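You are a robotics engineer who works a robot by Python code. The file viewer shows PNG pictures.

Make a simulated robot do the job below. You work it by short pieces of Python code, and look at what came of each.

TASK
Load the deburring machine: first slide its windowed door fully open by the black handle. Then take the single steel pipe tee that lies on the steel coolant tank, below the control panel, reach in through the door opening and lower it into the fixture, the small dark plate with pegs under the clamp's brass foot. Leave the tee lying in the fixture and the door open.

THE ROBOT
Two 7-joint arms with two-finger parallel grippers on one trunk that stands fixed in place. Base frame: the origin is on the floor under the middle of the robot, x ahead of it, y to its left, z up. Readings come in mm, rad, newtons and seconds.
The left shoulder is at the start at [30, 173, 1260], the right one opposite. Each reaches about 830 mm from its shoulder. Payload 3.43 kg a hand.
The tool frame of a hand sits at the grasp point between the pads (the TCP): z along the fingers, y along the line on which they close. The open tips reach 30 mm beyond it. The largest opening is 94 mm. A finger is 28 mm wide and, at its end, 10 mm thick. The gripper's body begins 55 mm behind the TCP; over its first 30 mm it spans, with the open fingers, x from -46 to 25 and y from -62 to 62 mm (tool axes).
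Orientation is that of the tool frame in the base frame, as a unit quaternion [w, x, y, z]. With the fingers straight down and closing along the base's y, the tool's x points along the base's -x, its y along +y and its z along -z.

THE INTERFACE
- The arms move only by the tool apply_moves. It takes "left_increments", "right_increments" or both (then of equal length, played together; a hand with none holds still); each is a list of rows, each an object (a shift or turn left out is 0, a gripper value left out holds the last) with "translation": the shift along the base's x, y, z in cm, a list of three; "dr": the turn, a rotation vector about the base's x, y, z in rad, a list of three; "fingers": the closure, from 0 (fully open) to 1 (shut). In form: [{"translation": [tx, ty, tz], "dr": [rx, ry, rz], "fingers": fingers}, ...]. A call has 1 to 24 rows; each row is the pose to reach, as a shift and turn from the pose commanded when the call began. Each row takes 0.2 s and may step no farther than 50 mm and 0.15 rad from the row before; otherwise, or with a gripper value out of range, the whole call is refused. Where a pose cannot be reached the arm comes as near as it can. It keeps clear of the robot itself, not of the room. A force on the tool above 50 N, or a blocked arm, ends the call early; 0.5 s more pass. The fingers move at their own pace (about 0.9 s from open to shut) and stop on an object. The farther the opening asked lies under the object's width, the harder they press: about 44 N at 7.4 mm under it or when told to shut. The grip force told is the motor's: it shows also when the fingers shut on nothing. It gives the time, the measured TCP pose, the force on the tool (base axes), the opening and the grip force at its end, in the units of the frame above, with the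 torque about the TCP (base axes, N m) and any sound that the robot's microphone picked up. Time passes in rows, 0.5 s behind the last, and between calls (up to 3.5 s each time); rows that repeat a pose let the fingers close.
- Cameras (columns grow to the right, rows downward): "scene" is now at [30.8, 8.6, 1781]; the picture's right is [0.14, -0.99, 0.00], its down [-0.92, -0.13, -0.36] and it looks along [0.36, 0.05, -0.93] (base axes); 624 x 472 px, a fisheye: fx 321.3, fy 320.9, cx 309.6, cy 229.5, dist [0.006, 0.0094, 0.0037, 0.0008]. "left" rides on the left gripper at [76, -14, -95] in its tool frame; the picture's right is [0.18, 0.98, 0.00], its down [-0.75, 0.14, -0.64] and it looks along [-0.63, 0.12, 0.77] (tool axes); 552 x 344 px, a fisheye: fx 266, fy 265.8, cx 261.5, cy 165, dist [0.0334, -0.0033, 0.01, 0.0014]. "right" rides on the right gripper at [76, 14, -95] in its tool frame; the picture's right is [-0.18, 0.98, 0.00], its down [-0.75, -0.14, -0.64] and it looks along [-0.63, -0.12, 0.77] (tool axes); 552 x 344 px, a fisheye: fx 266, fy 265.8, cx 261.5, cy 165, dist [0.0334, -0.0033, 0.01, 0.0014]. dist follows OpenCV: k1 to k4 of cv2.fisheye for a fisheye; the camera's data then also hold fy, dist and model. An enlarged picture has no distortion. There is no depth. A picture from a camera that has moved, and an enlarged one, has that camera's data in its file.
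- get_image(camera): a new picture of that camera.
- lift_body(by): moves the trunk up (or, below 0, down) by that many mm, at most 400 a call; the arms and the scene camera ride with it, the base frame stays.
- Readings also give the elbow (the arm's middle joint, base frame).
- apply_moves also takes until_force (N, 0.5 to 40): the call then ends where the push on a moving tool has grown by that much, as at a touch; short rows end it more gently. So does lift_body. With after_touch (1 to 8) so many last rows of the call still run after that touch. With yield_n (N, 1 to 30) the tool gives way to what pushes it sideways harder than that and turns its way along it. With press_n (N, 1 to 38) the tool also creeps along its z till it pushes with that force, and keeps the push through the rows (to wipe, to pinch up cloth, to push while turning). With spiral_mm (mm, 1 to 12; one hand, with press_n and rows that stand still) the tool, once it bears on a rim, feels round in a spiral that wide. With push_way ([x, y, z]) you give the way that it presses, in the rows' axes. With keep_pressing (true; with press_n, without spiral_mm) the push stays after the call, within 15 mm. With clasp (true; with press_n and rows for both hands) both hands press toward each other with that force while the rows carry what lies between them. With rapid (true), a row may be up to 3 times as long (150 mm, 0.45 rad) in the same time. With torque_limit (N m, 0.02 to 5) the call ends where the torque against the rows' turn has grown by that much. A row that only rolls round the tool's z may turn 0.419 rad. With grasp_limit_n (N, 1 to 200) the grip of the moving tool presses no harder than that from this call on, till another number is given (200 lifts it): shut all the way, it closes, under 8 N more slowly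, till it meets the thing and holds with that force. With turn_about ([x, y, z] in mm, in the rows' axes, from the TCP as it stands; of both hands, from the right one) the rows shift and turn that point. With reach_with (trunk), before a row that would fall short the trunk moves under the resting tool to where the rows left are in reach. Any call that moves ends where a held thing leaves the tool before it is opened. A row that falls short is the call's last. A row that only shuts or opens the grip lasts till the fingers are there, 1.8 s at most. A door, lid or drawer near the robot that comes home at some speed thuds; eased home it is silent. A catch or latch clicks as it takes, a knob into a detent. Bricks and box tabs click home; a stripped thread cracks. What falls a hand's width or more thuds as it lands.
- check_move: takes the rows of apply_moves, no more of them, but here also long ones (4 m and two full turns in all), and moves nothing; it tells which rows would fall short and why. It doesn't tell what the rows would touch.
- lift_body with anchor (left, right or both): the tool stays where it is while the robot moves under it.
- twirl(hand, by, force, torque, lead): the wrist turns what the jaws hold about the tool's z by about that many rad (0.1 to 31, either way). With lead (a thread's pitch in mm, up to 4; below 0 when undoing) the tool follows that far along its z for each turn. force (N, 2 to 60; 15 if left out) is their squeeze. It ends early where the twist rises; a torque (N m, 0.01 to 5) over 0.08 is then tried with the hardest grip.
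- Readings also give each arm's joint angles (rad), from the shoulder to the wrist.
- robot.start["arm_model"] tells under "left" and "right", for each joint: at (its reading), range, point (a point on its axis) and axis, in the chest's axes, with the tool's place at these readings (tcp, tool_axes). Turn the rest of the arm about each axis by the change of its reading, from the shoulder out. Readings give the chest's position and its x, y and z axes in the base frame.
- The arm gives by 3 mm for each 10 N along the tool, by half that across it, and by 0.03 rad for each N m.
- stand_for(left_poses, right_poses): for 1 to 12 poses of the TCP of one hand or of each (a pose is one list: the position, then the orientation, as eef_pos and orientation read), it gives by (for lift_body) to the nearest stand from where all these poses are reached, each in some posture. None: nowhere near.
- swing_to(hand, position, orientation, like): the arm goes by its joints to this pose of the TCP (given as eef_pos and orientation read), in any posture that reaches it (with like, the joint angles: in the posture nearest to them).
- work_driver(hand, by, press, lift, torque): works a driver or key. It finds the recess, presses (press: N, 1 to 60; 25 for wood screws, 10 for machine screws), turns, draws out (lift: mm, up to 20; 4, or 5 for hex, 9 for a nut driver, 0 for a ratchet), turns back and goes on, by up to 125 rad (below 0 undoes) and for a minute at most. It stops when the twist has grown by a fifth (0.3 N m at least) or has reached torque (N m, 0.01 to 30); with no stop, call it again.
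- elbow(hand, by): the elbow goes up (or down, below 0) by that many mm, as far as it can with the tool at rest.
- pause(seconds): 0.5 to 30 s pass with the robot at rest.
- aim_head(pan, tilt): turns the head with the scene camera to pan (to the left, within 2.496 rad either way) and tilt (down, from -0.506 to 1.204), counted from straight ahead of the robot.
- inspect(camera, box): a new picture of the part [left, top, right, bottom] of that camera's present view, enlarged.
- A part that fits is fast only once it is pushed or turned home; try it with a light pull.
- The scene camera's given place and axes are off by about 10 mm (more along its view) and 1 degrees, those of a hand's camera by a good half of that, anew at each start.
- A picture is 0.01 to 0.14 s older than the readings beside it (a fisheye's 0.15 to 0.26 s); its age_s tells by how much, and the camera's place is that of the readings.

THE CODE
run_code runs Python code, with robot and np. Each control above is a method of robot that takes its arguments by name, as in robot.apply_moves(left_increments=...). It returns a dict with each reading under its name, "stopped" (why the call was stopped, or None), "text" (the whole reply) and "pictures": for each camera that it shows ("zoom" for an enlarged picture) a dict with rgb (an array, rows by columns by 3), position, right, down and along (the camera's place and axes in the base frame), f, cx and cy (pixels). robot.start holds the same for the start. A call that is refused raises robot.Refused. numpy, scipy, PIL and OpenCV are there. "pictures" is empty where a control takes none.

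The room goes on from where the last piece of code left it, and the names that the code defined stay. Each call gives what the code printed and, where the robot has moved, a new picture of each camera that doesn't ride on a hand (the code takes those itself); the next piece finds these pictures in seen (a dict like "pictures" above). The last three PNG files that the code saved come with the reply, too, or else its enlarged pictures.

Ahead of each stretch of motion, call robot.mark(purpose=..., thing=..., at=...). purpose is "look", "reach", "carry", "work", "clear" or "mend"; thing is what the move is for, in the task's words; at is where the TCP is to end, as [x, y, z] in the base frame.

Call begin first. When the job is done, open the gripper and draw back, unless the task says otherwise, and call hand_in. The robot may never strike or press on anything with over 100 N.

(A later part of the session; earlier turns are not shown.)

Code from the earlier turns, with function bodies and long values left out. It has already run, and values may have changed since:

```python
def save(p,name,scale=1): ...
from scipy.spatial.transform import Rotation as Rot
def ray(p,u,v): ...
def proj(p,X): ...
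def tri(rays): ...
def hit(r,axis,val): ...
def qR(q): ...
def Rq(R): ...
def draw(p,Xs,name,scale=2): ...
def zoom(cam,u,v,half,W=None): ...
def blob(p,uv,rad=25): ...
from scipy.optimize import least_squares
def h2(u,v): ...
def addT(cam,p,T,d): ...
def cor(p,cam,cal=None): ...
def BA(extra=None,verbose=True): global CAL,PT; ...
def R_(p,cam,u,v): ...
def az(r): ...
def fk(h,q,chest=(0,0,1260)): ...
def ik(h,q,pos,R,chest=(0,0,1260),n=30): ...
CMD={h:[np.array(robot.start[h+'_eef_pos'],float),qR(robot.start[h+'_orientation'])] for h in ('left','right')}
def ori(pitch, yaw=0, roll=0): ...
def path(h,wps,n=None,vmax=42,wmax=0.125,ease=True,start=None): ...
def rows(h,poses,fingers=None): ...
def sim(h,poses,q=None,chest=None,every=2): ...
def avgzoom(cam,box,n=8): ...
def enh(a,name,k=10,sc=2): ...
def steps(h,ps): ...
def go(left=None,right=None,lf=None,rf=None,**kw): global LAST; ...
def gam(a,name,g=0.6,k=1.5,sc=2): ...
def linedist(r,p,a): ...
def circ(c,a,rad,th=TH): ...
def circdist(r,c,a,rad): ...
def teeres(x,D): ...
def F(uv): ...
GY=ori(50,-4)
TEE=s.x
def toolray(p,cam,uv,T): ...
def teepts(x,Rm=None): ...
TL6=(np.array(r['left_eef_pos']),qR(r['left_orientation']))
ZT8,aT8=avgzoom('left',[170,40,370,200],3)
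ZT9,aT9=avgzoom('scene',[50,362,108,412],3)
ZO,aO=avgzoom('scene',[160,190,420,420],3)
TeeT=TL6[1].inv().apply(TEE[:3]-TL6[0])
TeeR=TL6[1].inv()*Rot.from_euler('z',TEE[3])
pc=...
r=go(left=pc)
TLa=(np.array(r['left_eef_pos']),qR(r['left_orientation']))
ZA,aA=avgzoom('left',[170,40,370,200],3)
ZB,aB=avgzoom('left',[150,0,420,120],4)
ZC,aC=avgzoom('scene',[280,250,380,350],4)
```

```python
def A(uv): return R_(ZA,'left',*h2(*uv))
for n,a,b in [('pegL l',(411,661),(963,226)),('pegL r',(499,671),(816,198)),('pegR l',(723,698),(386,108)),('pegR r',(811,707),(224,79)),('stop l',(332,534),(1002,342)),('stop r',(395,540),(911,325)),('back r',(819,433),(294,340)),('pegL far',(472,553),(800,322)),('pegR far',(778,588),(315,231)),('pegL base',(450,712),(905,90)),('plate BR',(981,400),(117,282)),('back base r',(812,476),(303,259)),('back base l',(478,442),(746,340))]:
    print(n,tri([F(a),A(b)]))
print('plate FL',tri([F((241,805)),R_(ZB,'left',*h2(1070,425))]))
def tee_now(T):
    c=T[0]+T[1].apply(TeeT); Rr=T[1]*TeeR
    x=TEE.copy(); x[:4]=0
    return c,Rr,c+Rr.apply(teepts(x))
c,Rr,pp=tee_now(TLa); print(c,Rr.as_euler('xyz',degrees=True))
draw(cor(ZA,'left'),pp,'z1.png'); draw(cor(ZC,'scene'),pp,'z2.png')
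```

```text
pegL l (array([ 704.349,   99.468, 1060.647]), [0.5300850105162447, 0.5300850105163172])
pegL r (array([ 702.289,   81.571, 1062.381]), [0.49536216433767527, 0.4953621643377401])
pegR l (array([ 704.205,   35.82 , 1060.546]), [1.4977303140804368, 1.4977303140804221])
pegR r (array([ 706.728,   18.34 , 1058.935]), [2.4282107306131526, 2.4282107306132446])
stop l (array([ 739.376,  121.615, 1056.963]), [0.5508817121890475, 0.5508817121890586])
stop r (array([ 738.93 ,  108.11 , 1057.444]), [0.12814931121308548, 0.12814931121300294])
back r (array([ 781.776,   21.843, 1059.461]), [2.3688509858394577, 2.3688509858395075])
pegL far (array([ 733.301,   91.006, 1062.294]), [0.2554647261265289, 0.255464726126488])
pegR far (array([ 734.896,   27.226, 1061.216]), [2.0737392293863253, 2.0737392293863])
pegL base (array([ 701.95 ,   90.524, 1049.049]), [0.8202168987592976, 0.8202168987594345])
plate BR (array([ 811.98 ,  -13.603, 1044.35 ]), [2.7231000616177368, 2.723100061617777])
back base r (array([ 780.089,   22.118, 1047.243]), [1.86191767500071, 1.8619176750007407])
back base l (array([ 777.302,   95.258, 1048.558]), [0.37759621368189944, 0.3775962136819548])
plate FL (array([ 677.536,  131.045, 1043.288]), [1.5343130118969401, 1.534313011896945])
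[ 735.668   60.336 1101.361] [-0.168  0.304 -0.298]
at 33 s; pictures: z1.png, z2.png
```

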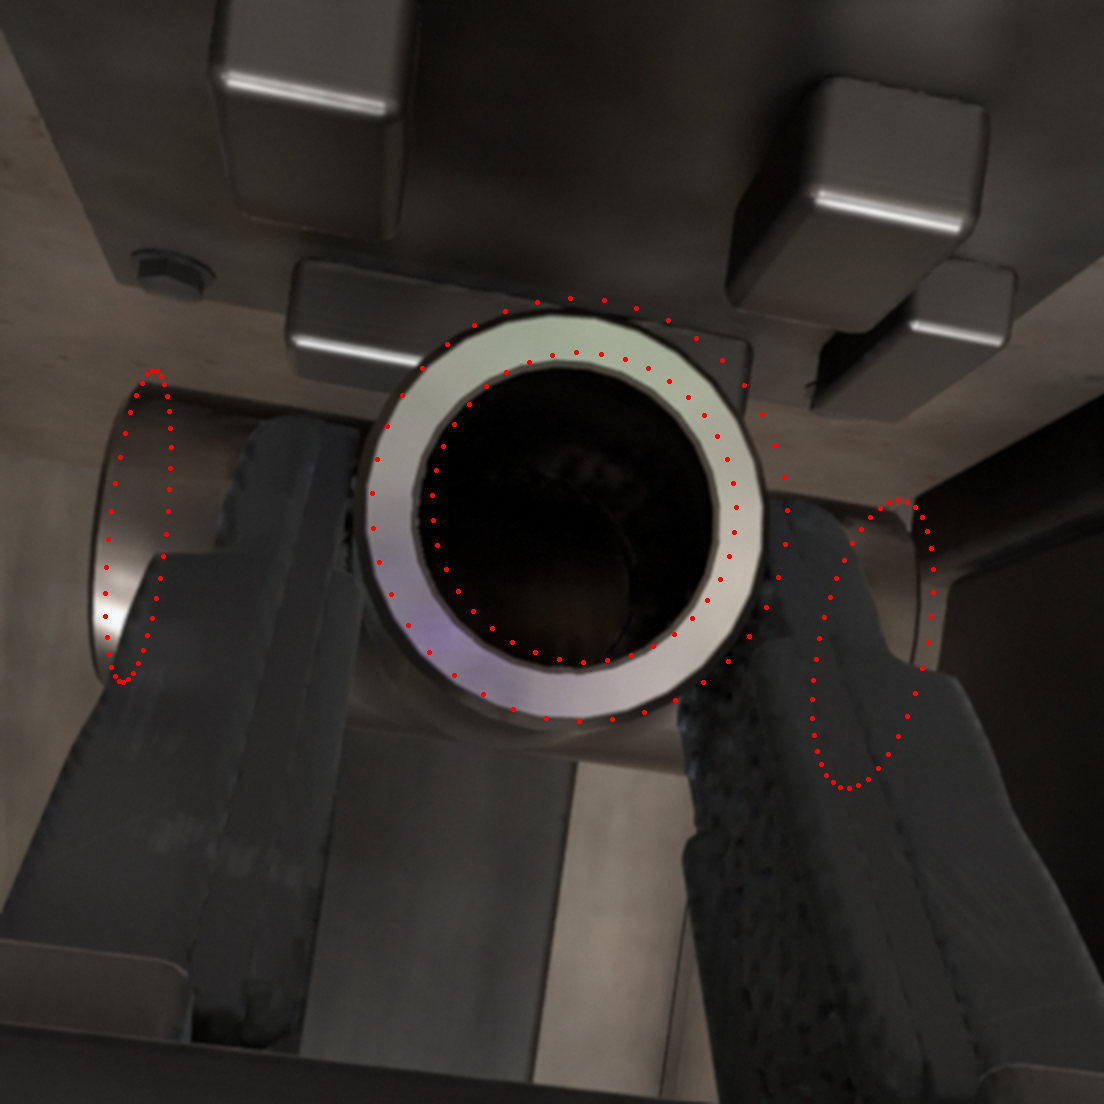

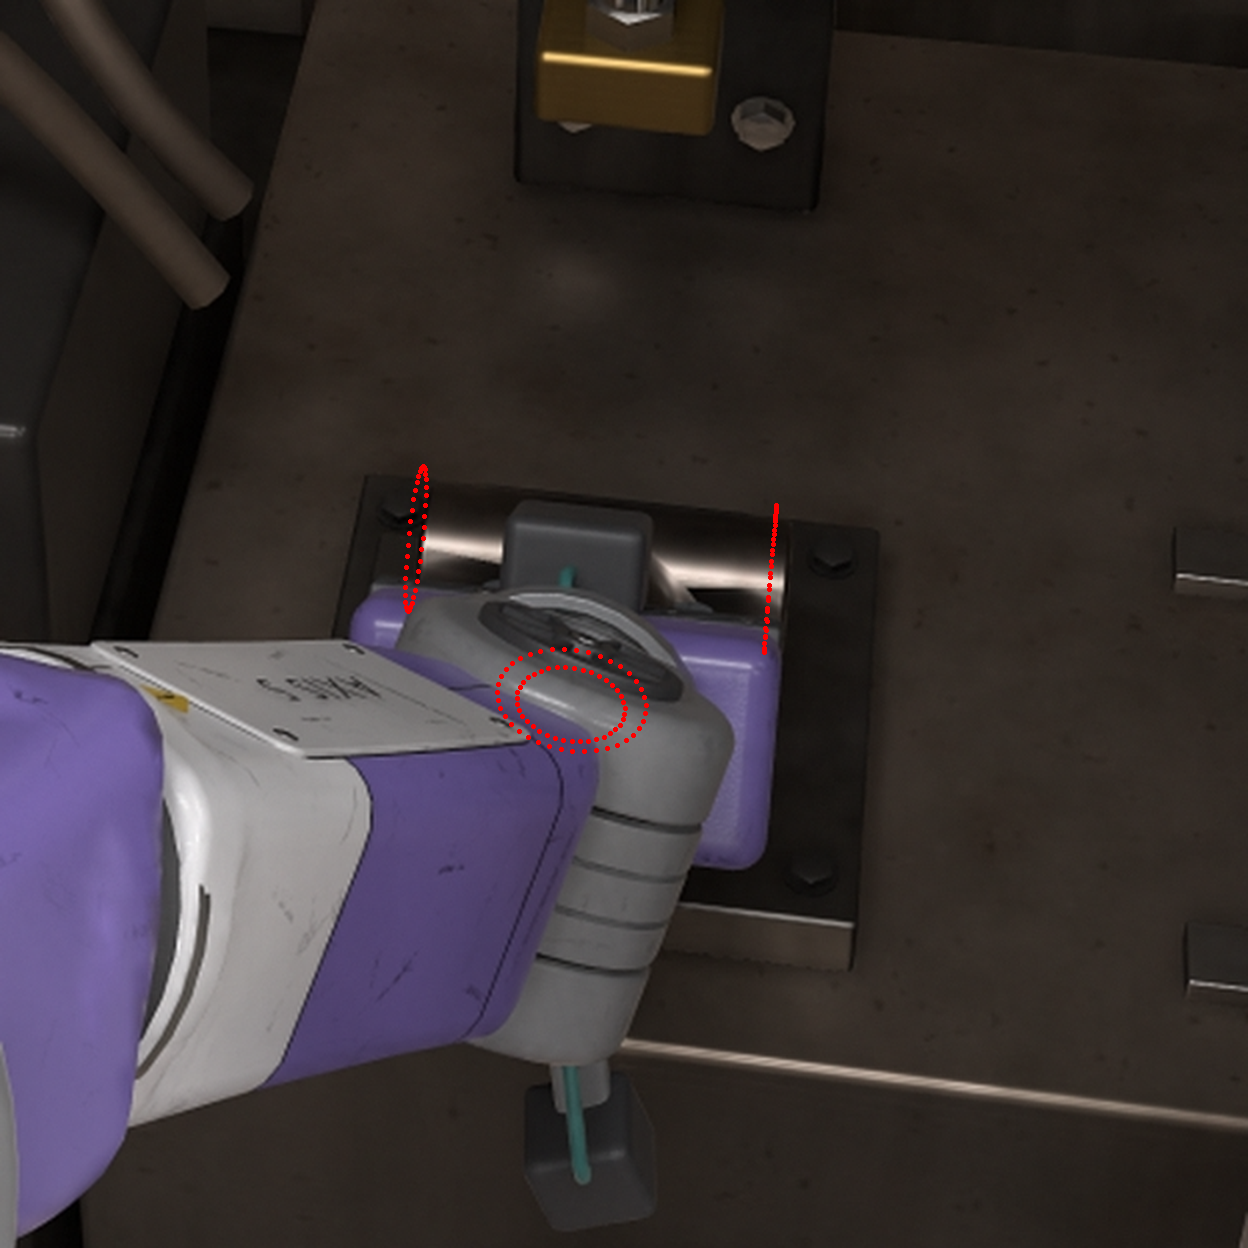

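```python
FP={'pLl':((411,661),(963,226)),'pLr':((499,671),(816,198)),'pRl':((723,698),(386,108)),'pRr':((811,707),(224,79)),'sl':((332,534),(1002,342)),'sr':((395,540),(911,325)),'br':((819,433),(294,340)),'pLf':((472,553),(800,322)),'pRf':((778,588),(315,231)),'pLb':((450,712),(905,90)),'BR':((981,400),(117,282)),'bbr':((812,476),(303,259)),'bbl':((478,442),(746,340))}
# use centres of highlights (end points are blurred differently)
FP={'pL':((455,666),(891,212)),'pR':((767,702.5),(306,93.5)),'s':((363.5,537),(957,333.5)),'pLf':((472,553),(800,322)),'pRf':((778,588),(315,231)),'pLb':((450,712),(905,90)),'BR':((981,400),(117,282)),'bbr':((815,476),(297,259)),'bbl':((475,441),(751,341))}
FB={'FL':((239,804),(1078,425)),'boltFL':((305,749),(925,495)),'boltFR':((895,820),(103,317)),'boltBR':((924,426),(218,628))}
# shift between the two scene stills (same fixed plate corners)
d1=[hit(R_(ZC,'scene',*h2(*a)),2,1035)-hit(F(b),2,1035) for a,b in [((879,529),(981,400)),((366,475),(337,330)),((856,922),(951,892))]]; print(d1)
sh=np.mean(d1,0)
TA={'run':[(150,382),(260,399),(350,414),(790,492),(885,509),(360,727),(680,771)],'brim':[(356,500),(380,610),(450,695),(550,730),(650,712),(735,635),(771,520),(745,415),(670,340),(560,308),(460,333),(385,405)],
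 'bore':[(413,510),(450,615),(560,673),(660,640),(719,520),(690,420),(620,370),(555,359),(470,392)],'r-':[(110,430),(90,560),(93,650)],'r+':[(920,580),(916,650)]}
TC={'run':[(450,487),(500,492),(700,512),(780,520)],'r+':[(425,520),(419,570)],'r-':[(789,560),(784,615)]}
def teeobs(rf,d,c,Rr,sc=1):
    R,Lr,Lb,Rb,ch,rb=TEE[4:10]*sc; ar=Rr.apply([0,1,0]); ab=Rr.apply([-1,0,0]); out=[]
    for k,l in d.items():
        for uv in l:
            r=rf(uv)
            if k=='run': e=linedist(r,c,ar)-R
            elif k=='br': e=linedist(r,c,ab)-Rb
            elif k=='brim': e=circdist(r,c+ab*(Lb-ch),ab,Rb)
            elif k=='bore': e=circdist(r,c+ab*Lb,ab,rb)
            else:
                sg=1 if k=='r+' else -1
                C=circ(c+sg*ar*(Lr-ch),ar,R); dd=np.cross(r[1],np.cross(C-r[0],r[1])); i=np.argmin(np.linalg.norm(dd,axis=1)); e=np.linalg.norm(dd[i])*np.sign(dd[i]@ar)
            out.append(e)
    return out
keys=list(FP)+list(FB)
def res(x):
    so=x[:3]; lr=Rot.from_rotvec(x[3:6]); c=x[6:9]; Rr=Rot.from_rotvec(x[9:12]); sc=x[12]; pt=dict(zip(keys,x[13:].reshape(-1,3)))
    def Lr_(p): 
        def f(uv): o,d=R_(p,'left',*h2(*uv)); return o,lr.apply(d)
        return f
    def Sc(uv): o,d=R_(ZC,'scene',*h2(*uv)); return o+so,d
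    out=list(so/5)+list(x[3:6]/0.005)+[(sc-1)/0.01]+list((x[9:12]-Rr0.as_rotvec())/0.01)
    for k in keys:
        a,b=FP.get(k) or FB[k]
        o,d=F(a); out+=list(np.cross(pt[k]-(o+sh+so),d)/0.5)
        o,d=Lr_(ZA if k in FP else ZB)(b); out+=list(np.cross(pt[k]-o,d)/0.4)
    out+=[e/0.3 for e in teeobs(Lr_(ZA),TA,c,Rr,sc)]+[e/0.7 for e in teeobs(Sc,TC,c,Rr,sc)]
    out+=[(pt['boltFL'][2]-pt['boltFR'][2])/.5,(pt['boltBR'][2]-pt['boltFR'][2])/.5,(pt['pL'][2]-pt['pR'][2])/.3,(pt['pLb'][2]-pt['bbl'][2])/.5,(pt['bbr'][2]-pt['bbl'][2])/.5]
    return np.array(out)
c0,Rr0,_=tee_now(TLa)
X0=[tri([F((FP.get(k) or FB[k])[0]),R_(ZA if k in FP else ZB,'left',*h2(*(FP.get(k) or FB[k])[1]))])[0] for k in keys]
s=least_squares(res,np.concatenate([np.zeros(6),c0,Rr0.as_rotvec(),[1]]+X0),x_scale='jac',loss='soft_l1')
print(s.cost,s.x[:13]); FX=dict(zip(keys,s.x[13:].reshape(-1,3))); FIT=s.x
for k in keys: print(k,FX[k])
print(np.abs(s.fun).max())
```

```text
[array([0.712, 0.21 , 0.   ]), array([0.013, 0.137, 0.   ]), array([ 0.387, -0.048,  0.   ])]
11.820254314570072 [   3.823    1.937    1.496    0.001    0.006   -0.004  735.329   58.189 1101.619   -0.004    0.006   -0.01     1.   ]
pL [ 714.075   93.669 1054.983]
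pR [ 714.012   27.505 1054.935]
s [ 748.801  118.011 1052.139]
pLf [ 743.619   93.621 1056.842]
pRf [ 743.932   27.601 1056.59 ]
pLb [ 712.395   93.374 1042.218]
BR [ 819.768  -13.979 1040.693]
bbr [ 789.557   21.414 1042.474]
bbl [ 788.893   98.603 1042.405]
FL [ 683.518  134.963 1039.561]
boltFL [ 696.33   122.298 1044.852]
boltFR [ 695.777   -1.251 1045.024]
boltBR [ 805.764   -1.577 1045.111]
1.2177127337422002
at 33 s; pictures: none, as the robot has not moved
```

```python
robot.mark(purpose='carry',thing='steel pipe tee into the fixture',at=[716,62,1086])
GP=ori(49,0.5)
r=go(left=path('left',[([716.5,61.5,1107],GP)],n=3))
TLb=(np.array(r['left_eef_pos']),qR(r['left_orientation']))
ZD,aD=avgzoom('left',[150,20,410,200],4); gam(aD,'z1.png',0.7,1.5)
ZE,aE=avgzoom('scene',[292,266,364,338],4); gam(aE,'z2.png',0.6,1.5)
```

```text
stopped: None
time_s: 35.3
left_eef_pos: [716.2, 60.8, 1105.6]
left_orientation: [0.418, -0.001, 0.909, 0.001]
left_force: [-1.6, 0.1, -5.3]
left_moment: [0.01, 0.24, -0.07]
left_gripper_width: 37.7
left_gripper_force: 43.5
left_joint angles: [-0.255, 1.075, -0.12, 1.267, -1.649, 0.309, 1.599]
left_elbow: [321.4, 148.1, 1402.1]
right_eef_pos: [335.6, -195.5, 1489.0]
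right_orientation: [0.607, -0.014, 0.794, 0.011]
right_force: [0.0, 0.2, 0.4]
right_moment: [-0.02, -0.01, -0.02]
right_gripper_width: 93.8
right_gripper_force: 0.1
right_joint angles: [-0.621, -0.67, -0.019, 2.356, -1.307, 0.67, 1.063]
right_elbow: [-112.7, -360.2, 1483.4]
left joints allow a turn about the tool's z of: [4.538, -1.396]
trunk travel left (down, up): [-377.0, 33.0]
chest position: [1.8, -0.0, 1260.3]
chest axes: [[1.0, 0.0, -0.0005], [0.0, 1.0, 0.0], [0.0005, 0.0, 1.0]]
head pan, tilt: [0.148, 0.6]
at 35 s; pictures: scene, z1.png, z2.png
```

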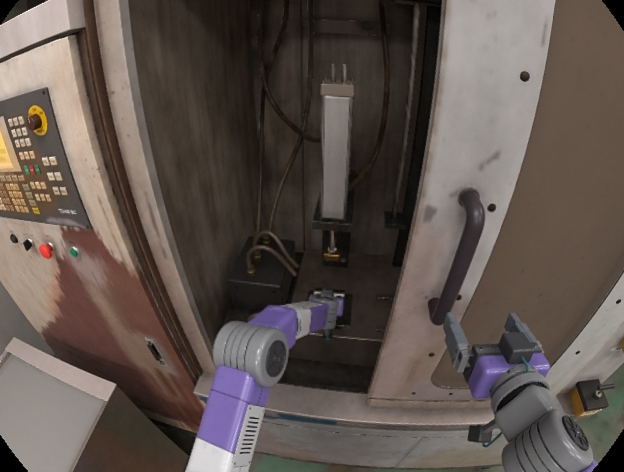

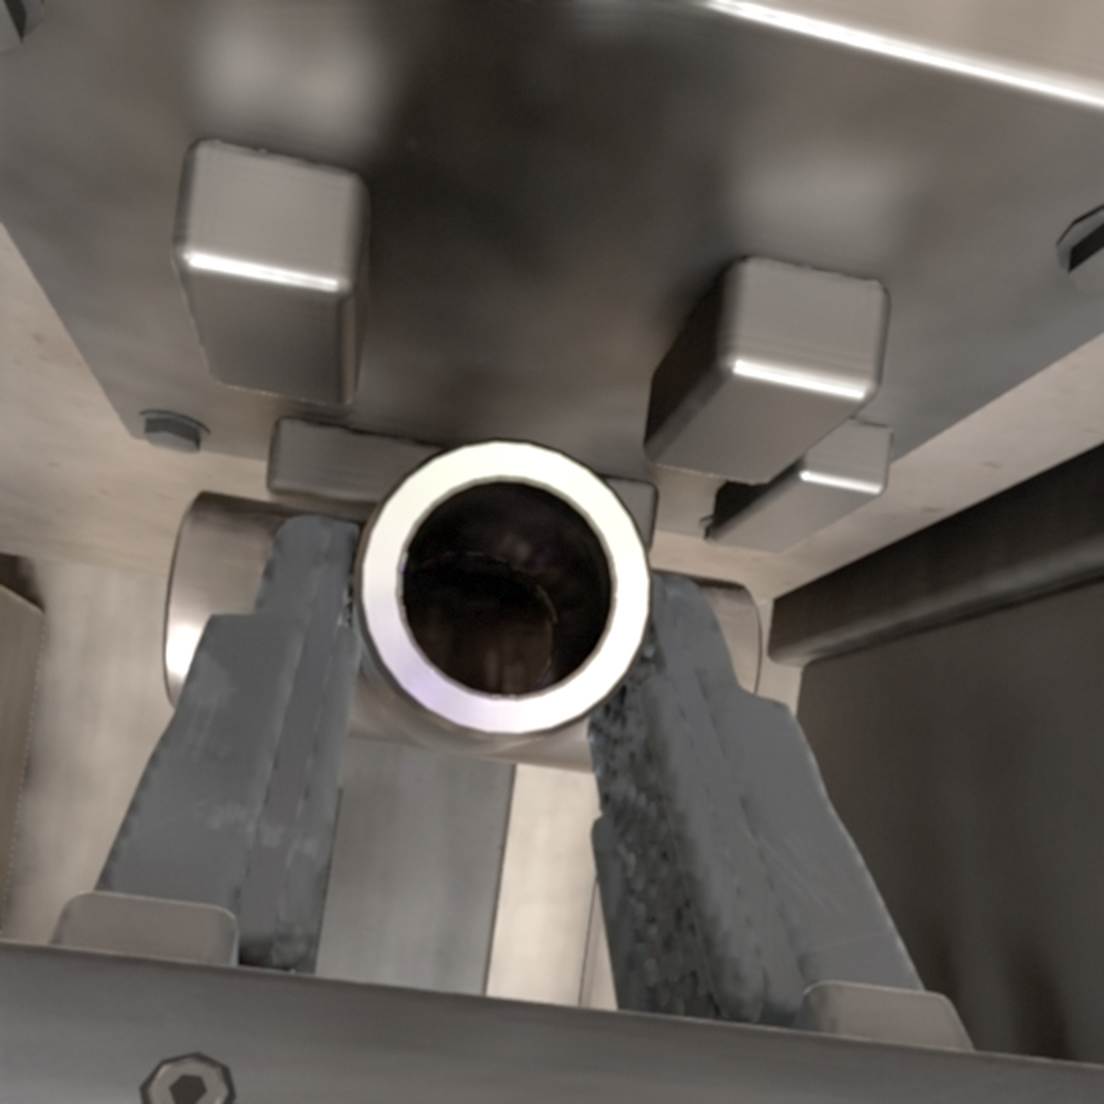

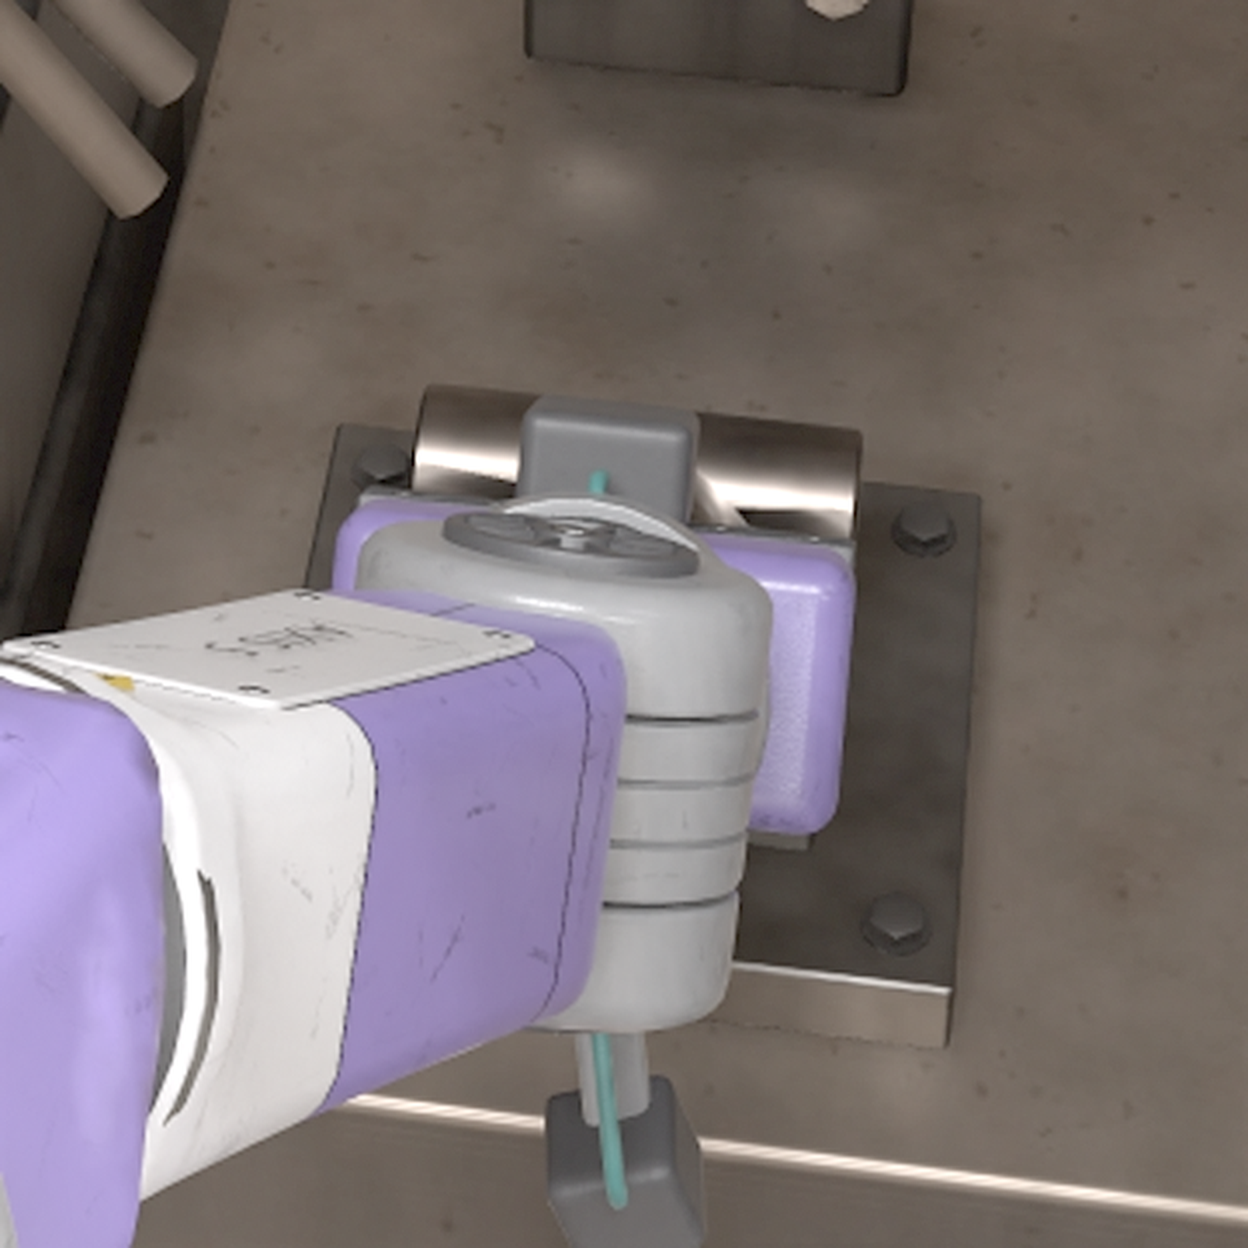

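```python
lr=Rot.from_rotvec(FIT[3:6])
def camM(p):
    q=cor(p,'left'); return np.array(q['position']),lr.as_matrix()@np.array([q['right'],q['down'],q['along']]).T
oA,MA=camM(ZA); teeC=MA.T@(FIT[6:9]-oA); teeCR=MA.T@Rot.from_rotvec(FIT[9:12]).as_matrix()
def locate(p,obs):
    o,M=camM(p)
    def res(x):
        out=list(x[:3]/5)+list(x[3:]/0.004)
        for k,uv in obs.items():
            d=Rot.from_rotvec(x[3:]).apply(lr.apply(R_(p,'left',*h2(*uv))[1])); out+=list(np.cross(FX[k]-o-x[:3],d)/.4)
        return out
    s=least_squares(res,np.zeros(6),x_scale='jac'); M2=Rot.from_rotvec(s.x[3:]).as_matrix()@M
    print('cam corr',s.x,s.cost); print('tee',o+s.x[:3]+M2@teeC,Rot.from_matrix(M2@teeCR).as_euler('xyz',degrees=True))
locate(ZD,{'pL':(800,380),'pR':(263,272),'s':(842,482),'pLf':(712,474),'pRf':(280,395),'pLb':(815,268),'BR':(133,437),'bbr':(277,418),'bbl':(657,484)})
```

```text
cam corr [ 0.817  1.676  1.224 -0.001 -0.004 -0.001] 3.818798202617983
tee [ 766.635   61.168 1085.238] [ 0.005  1.022 -0.36 ]
at 35 s; pictures: none, as the robot has not moved
```

```python
robot.mark(purpose='carry',thing='lower the steel pipe tee into the fixture',at=[716,60,1083])
zs=[4,8,12,15,17.5,19.5,21,22.5,24,25.5,27,28.5]
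r=go(left=[(np.array([716.5,60.7,1107-d]),GP) for d in zs],until_force=4)
ZG,aG=avgzoom('left',[150,20,410,200],4); gam(aG,'z1.png',0.7,1.5)
ZI,aI=avgzoom('scene',[292,266,364,338],4); gam(aI,'z2.png',0.6,1.5)
```

```text
stopped: stopped in row 10 (left hand): the force on the tool changed by as much as was asked; the commanded pose now lies on the row's line, as far along as the tool got
time_s: 37.8
left_eef_pos: [715.9, 59.9, 1086.3]
left_orientation: [0.419, -0.001, 0.908, 0.002]
left_force: [1.3, 0.6, -1.9]
left_moment: [0.1, 0.15, 0.0]
left_gripper_width: 37.7
left_gripper_force: 43.7
left_joint angles: [-0.267, 1.119, -0.168, 1.258, -1.747, 0.281, 1.73]
left_elbow: [325.2, 141.1, 1385.2]
right_eef_pos: [335.0, -195.6, 1489.1]
right_orientation: [0.608, -0.015, 0.794, 0.012]
right_force: [-0.8, -0.7, -0.9]
right_moment: [-0.01, -0.03, 0.01]
right_gripper_width: 93.8
right_gripper_force: 0.1
right_joint angles: [-0.623, -0.67, -0.019, 2.353, -1.304, 0.672, 1.059]
right_elbow: [-113.2, -361.4, 1483.4]
left joints allow a turn about the tool's z of: [4.712, -1.396]
trunk travel left (down, up): [-377.0, 33.0]
chest position: [0.8, -0.4, 1260.8]
chest axes: [[1.0, 0.0, -0.0001], [0.0, 1.0, 0.0], [0.0001, 0.0, 1.0]]
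head pan, tilt: [0.148, 0.6]
stopped in row 10 (left hand): the force on the tool changed by as much as was asked; the commanded pose now lies on the row's line, as far along as the tool got
at 38 s; pictures: scene, z1.png, z2.png
```

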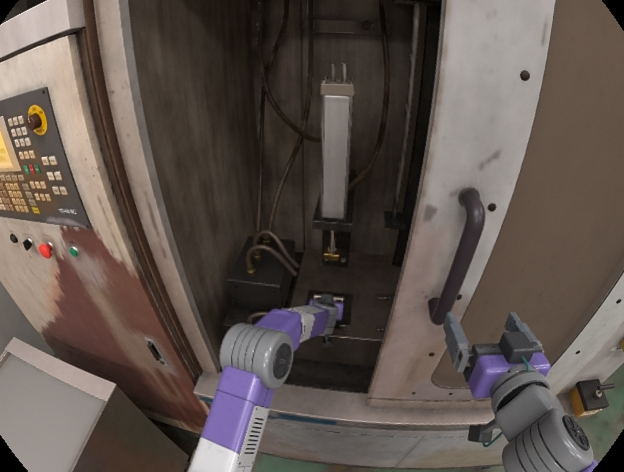

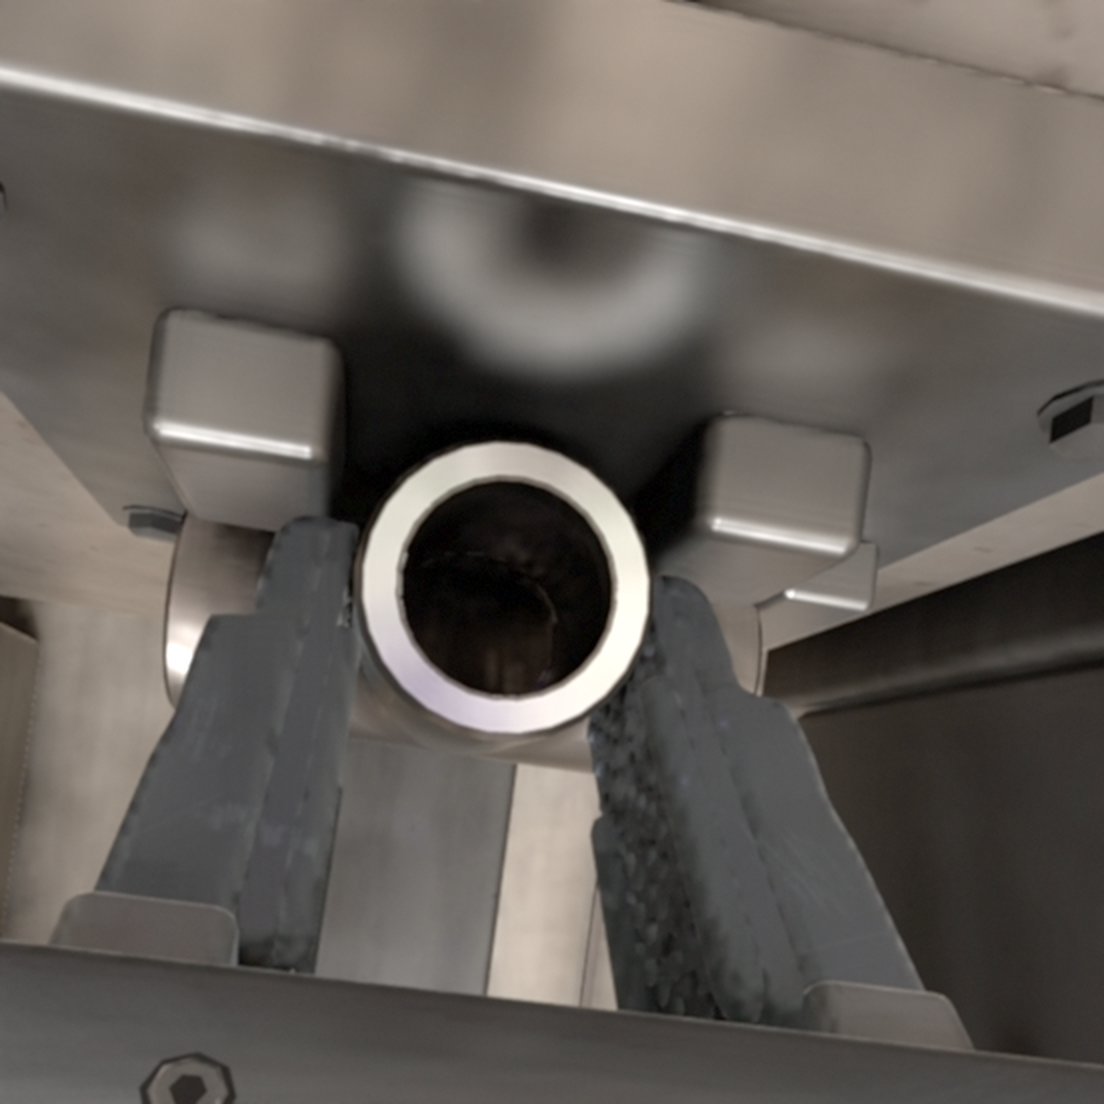

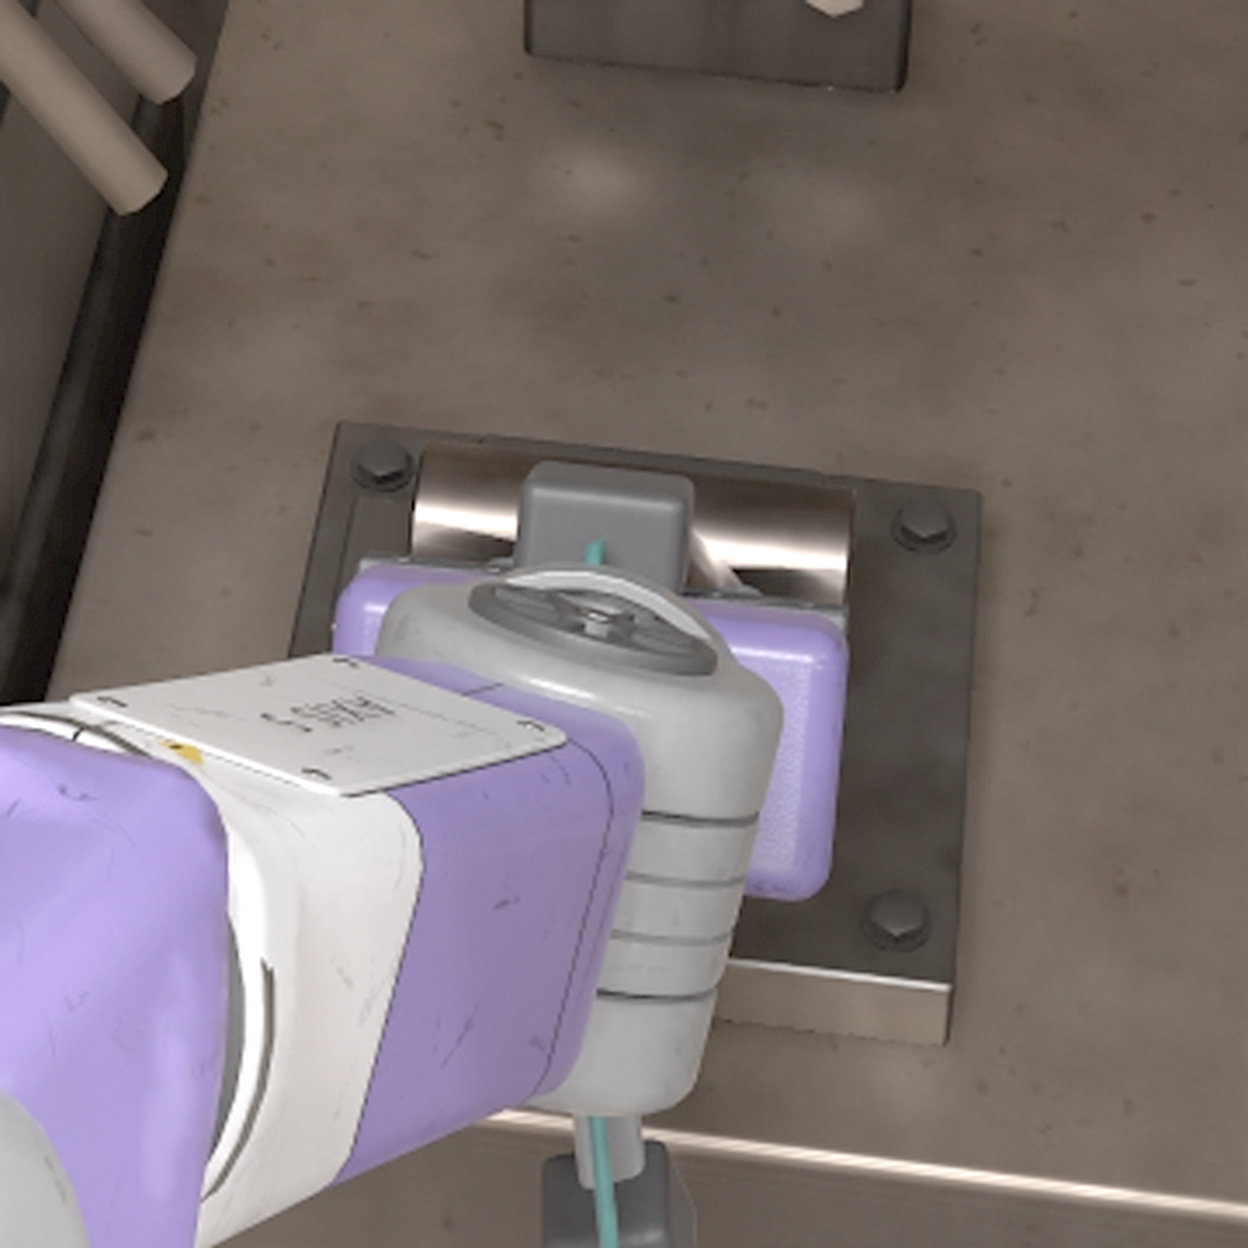

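```python
locate(ZG,{'pL':(779,535),'pR':(232,440),'s':(826,600),'pLb':(797,424)})
robot.mark(purpose='clear',thing='let go of the steel pipe tee in the fixture',at=[716,60,1087])
r=robot.apply_moves(left_increments=[{'translation':[0,0,0],'fingers':0.42}]); LAST=r; print(r['text'])
ZJ,aJ=avgzoom('left',[150,20,410,200],4); gam(aJ,'z1.png',0.7,1.5)
ZK,aK=avgzoom('scene',[292,266,364,338],4); gam(aK,'z2.png',0.6,1.5)
```

```text
cam corr [ 1.385  1.099  1.423  0.001 -0.001  0.001] 0.7006873301306552
tee [ 767.885   61.701 1064.837] [ 0.244  1.023 -0.384]
time_s: 39.1
left_eef_pos: [715.3, 67.9, 1086.0]
left_orientation: [0.417, -0.001, 0.909, 0.01]
left_force: [-1.8, 7.8, 0.6]
left_mean force: [-0.87, 4.57, 0.44]
left_moment: [0.26, 0.12, 0.06]
left_gripper_width: 53.9
left_gripper_force: 0.1
left_joint angles: [-0.267, 1.115, -0.176, 1.258, -1.712, 0.284, 1.691]
left_elbow: [325.5, 140.9, 1389.1]
right_eef_pos: [333.4, -194.5, 1491.3]
right_orientation: [0.607, -0.015, 0.794, 0.011]
right_force: [0.4, -0.5, 0.0]
right_mean force: [-0.27, 0.16, 0.09]
right_moment: [-0.03, 0.03, 0.04]
right_gripper_width: 93.8
right_gripper_force: 0.0
right_joint angles: [-0.623, -0.67, -0.019, 2.353, -1.304, 0.672, 1.059]
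right_elbow: [-113.2, -361.4, 1483.4]
left joints allow a turn about the tool's z of: [4.712, -1.396]
trunk travel left (down, up): [-376.0, 34.0]
chest position: [-0.9, 0.1, 1259.4]
chest axes: [[1.0, 0.0, 0.0005], [0.0, 1.0, -0.0005], [-0.0005, 0.0005, 1.0]]
head pan, tilt: [0.148, 0.6]
at 39 s; pictures: scene, z1.png, z2.png
```

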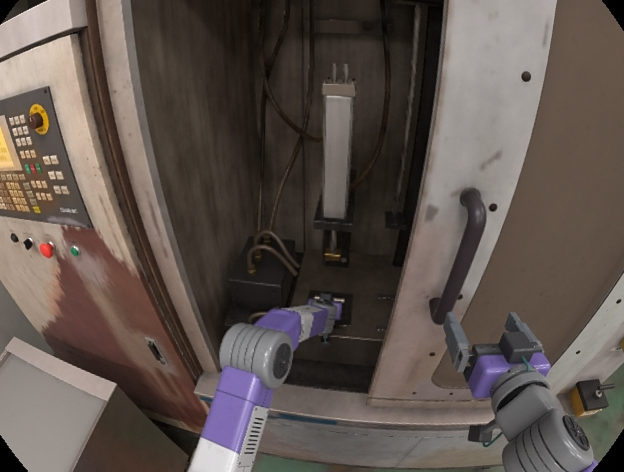

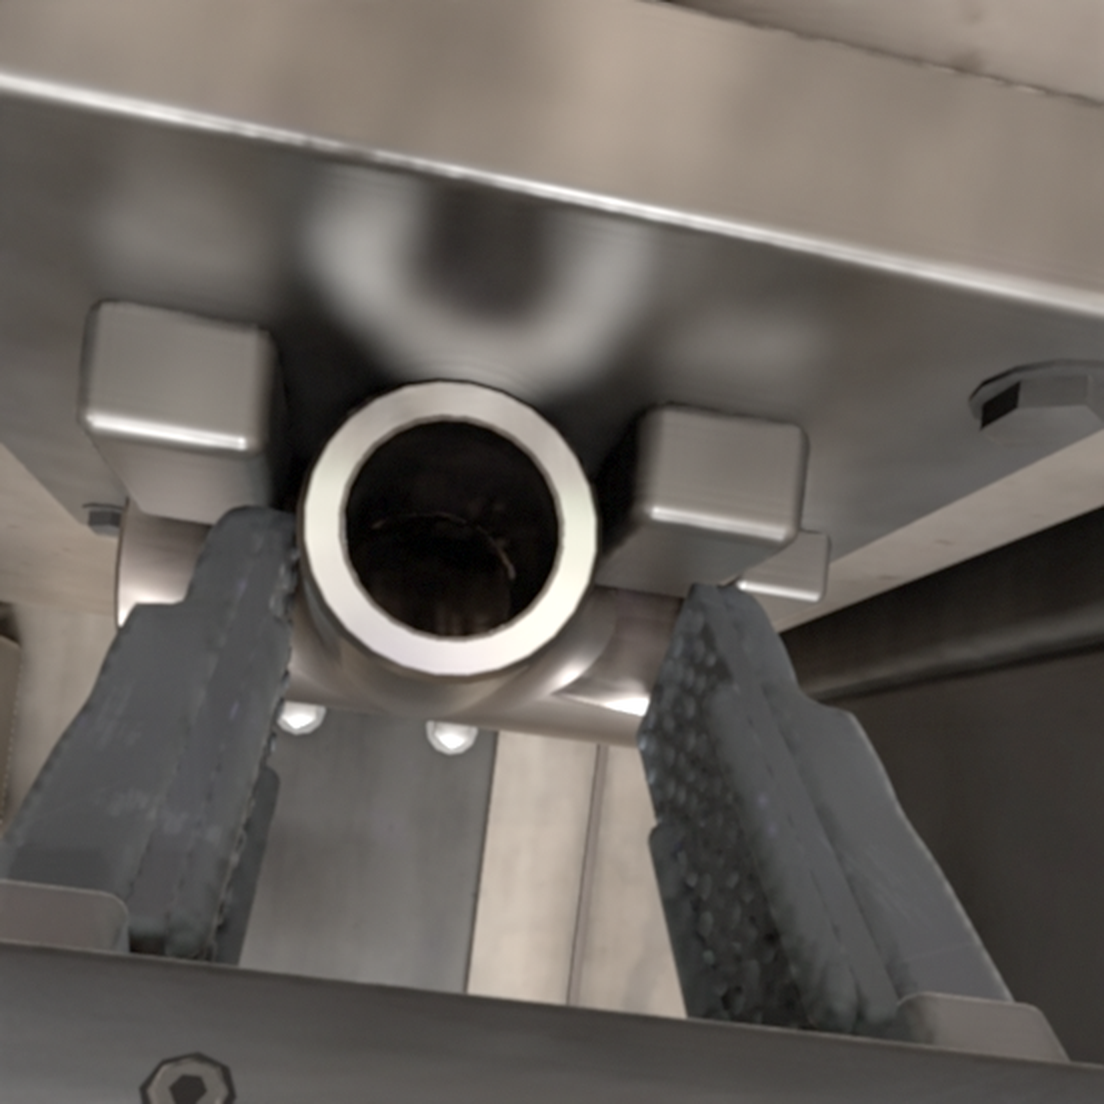

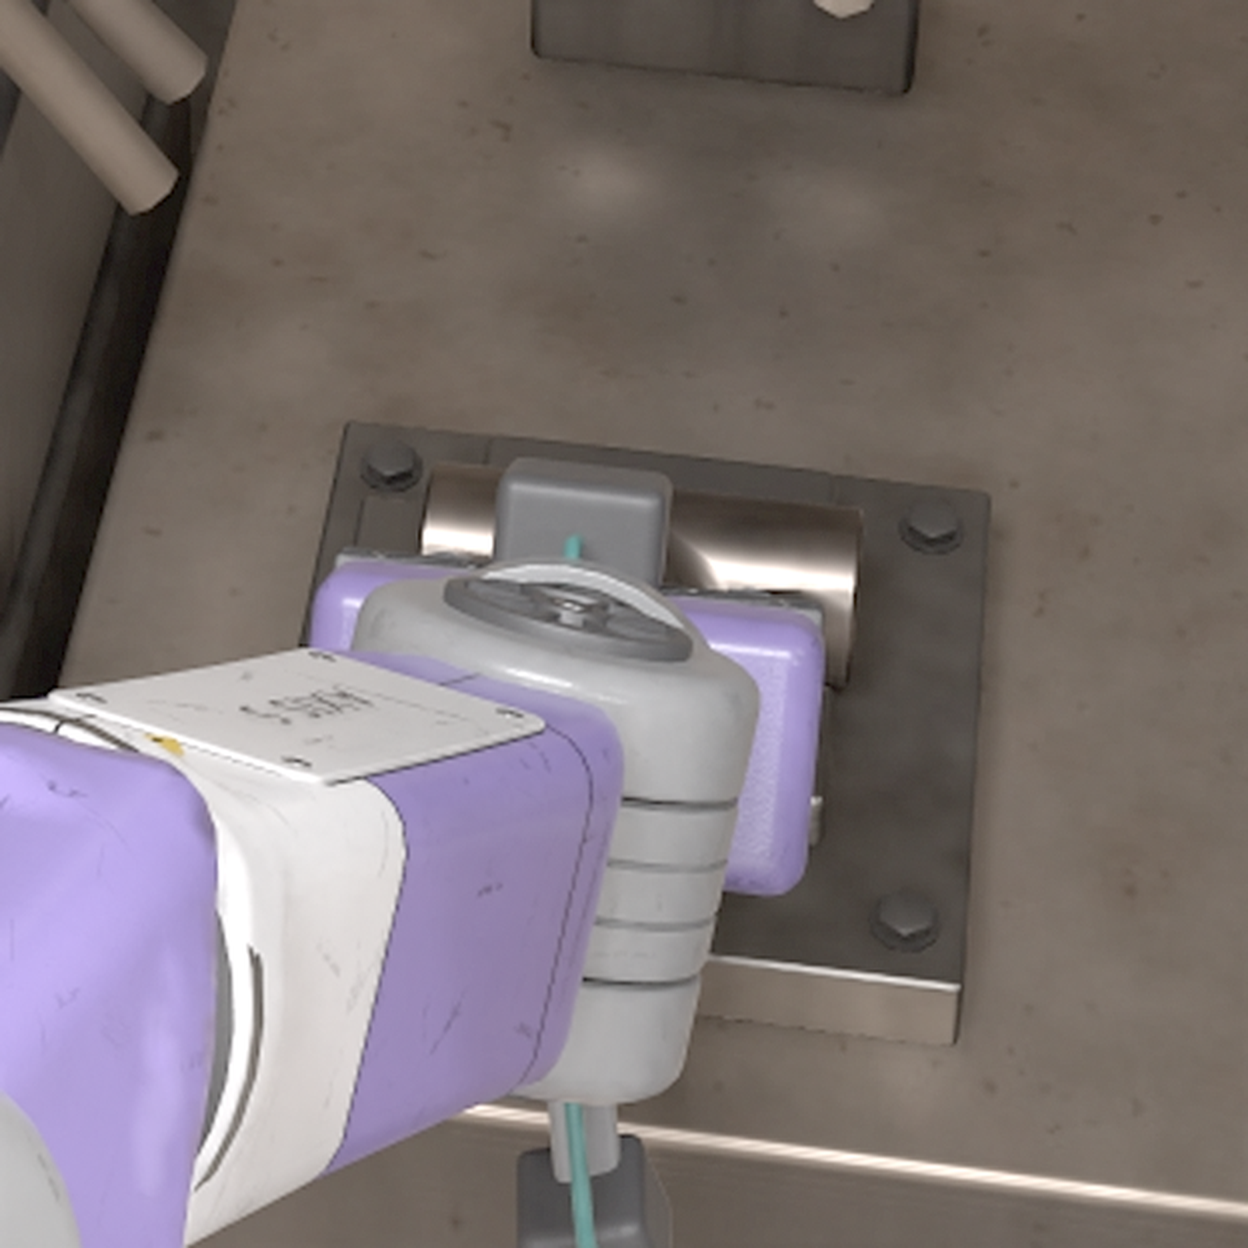

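```python
CMD['left']=[np.array([716.5,60.7,1087.]),GP]
robot.mark(purpose='clear',thing='steel pipe tee in the fixture',at=[375,200,1265])
p1=[(np.array([716,66,1090.]),GP),(np.array([710,66,1101.]),GP)]
p2=path('left',[([660,72,1150],ori(47)),([500,135,1235],ori(38,-2)),([375,200,1265],ori(30,-2))],start=p1[-1],vmax=40)
ps=p1+p2; print(len(ps),steps('left',ps))
c=robot.check_move(left_increments=rows('left',ps))['text']; print(c)
if 'every row is in reach' in c:
    r=go(left=ps)
    ZM,aM=avgzoom('scene',[292,272,364,344],4); gam(aM,'z1.png',0.6,1.5)
    PLf=robot.get_image(camera='left')['pictures']['left']; u,v=proj(cor(PLf,'left'),[755,60,1055]); print(u,v); save(PLf,'left.png',2)
    ZN,aN=avgzoom('left',[int(u-50),int(v-50),int(u+50),int(v+50)],4); gam(aN,'z2.png',0.6,1.5)
```

```text
14 (np.float64(39.21477102917914), 0.03832372510096356)
every row is in reach
stopped: None
time_s: 42.9
left_eef_pos: [374.0, 198.9, 1261.9]
left_orientation: [0.261, 0.019, 0.965, -0.004]
left_force: [0.7, -0.3, 0.0]
left_moment: [0.03, 0.0, -0.04]
left_gripper_width: 54.8
left_gripper_force: 0.1
left_joint angles: [-0.202, -0.169, -0.058, 2.363, -0.74, 0.559, 0.571]
left_elbow: [10.4, 292.6, 1561.6]
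right_eef_pos: [334.1, -195.1, 1490.1]
right_orientation: [0.608, -0.014, 0.794, 0.011]
right_force: [0.3, 1.2, 0.3]
right_moment: [0.0, -0.02, -0.02]
right_gripper_width: 93.8
right_gripper_force: 0.0
right_joint angles: [-0.623, -0.67, -0.017, 2.353, -1.304, 0.672, 1.059]
right_elbow: [-111.3, -363.5, 1484.7]
left joints allow a turn about the tool's z of: [3.665, -4.189]
trunk travel left (down, up): [-376.0, 34.0]
chest position: [0.1, -0.3, 1258.9]
chest axes: [[1.0, 0.0, 0.0], [0.0, 1.0, 0.0], [0.0, 0.0, 1.0]]
head pan, tilt: [0.148, 0.6]
183.61493045710836 121.51038003533986
at 43 s; pictures: scene, z1.png, left.png, z2.png
```

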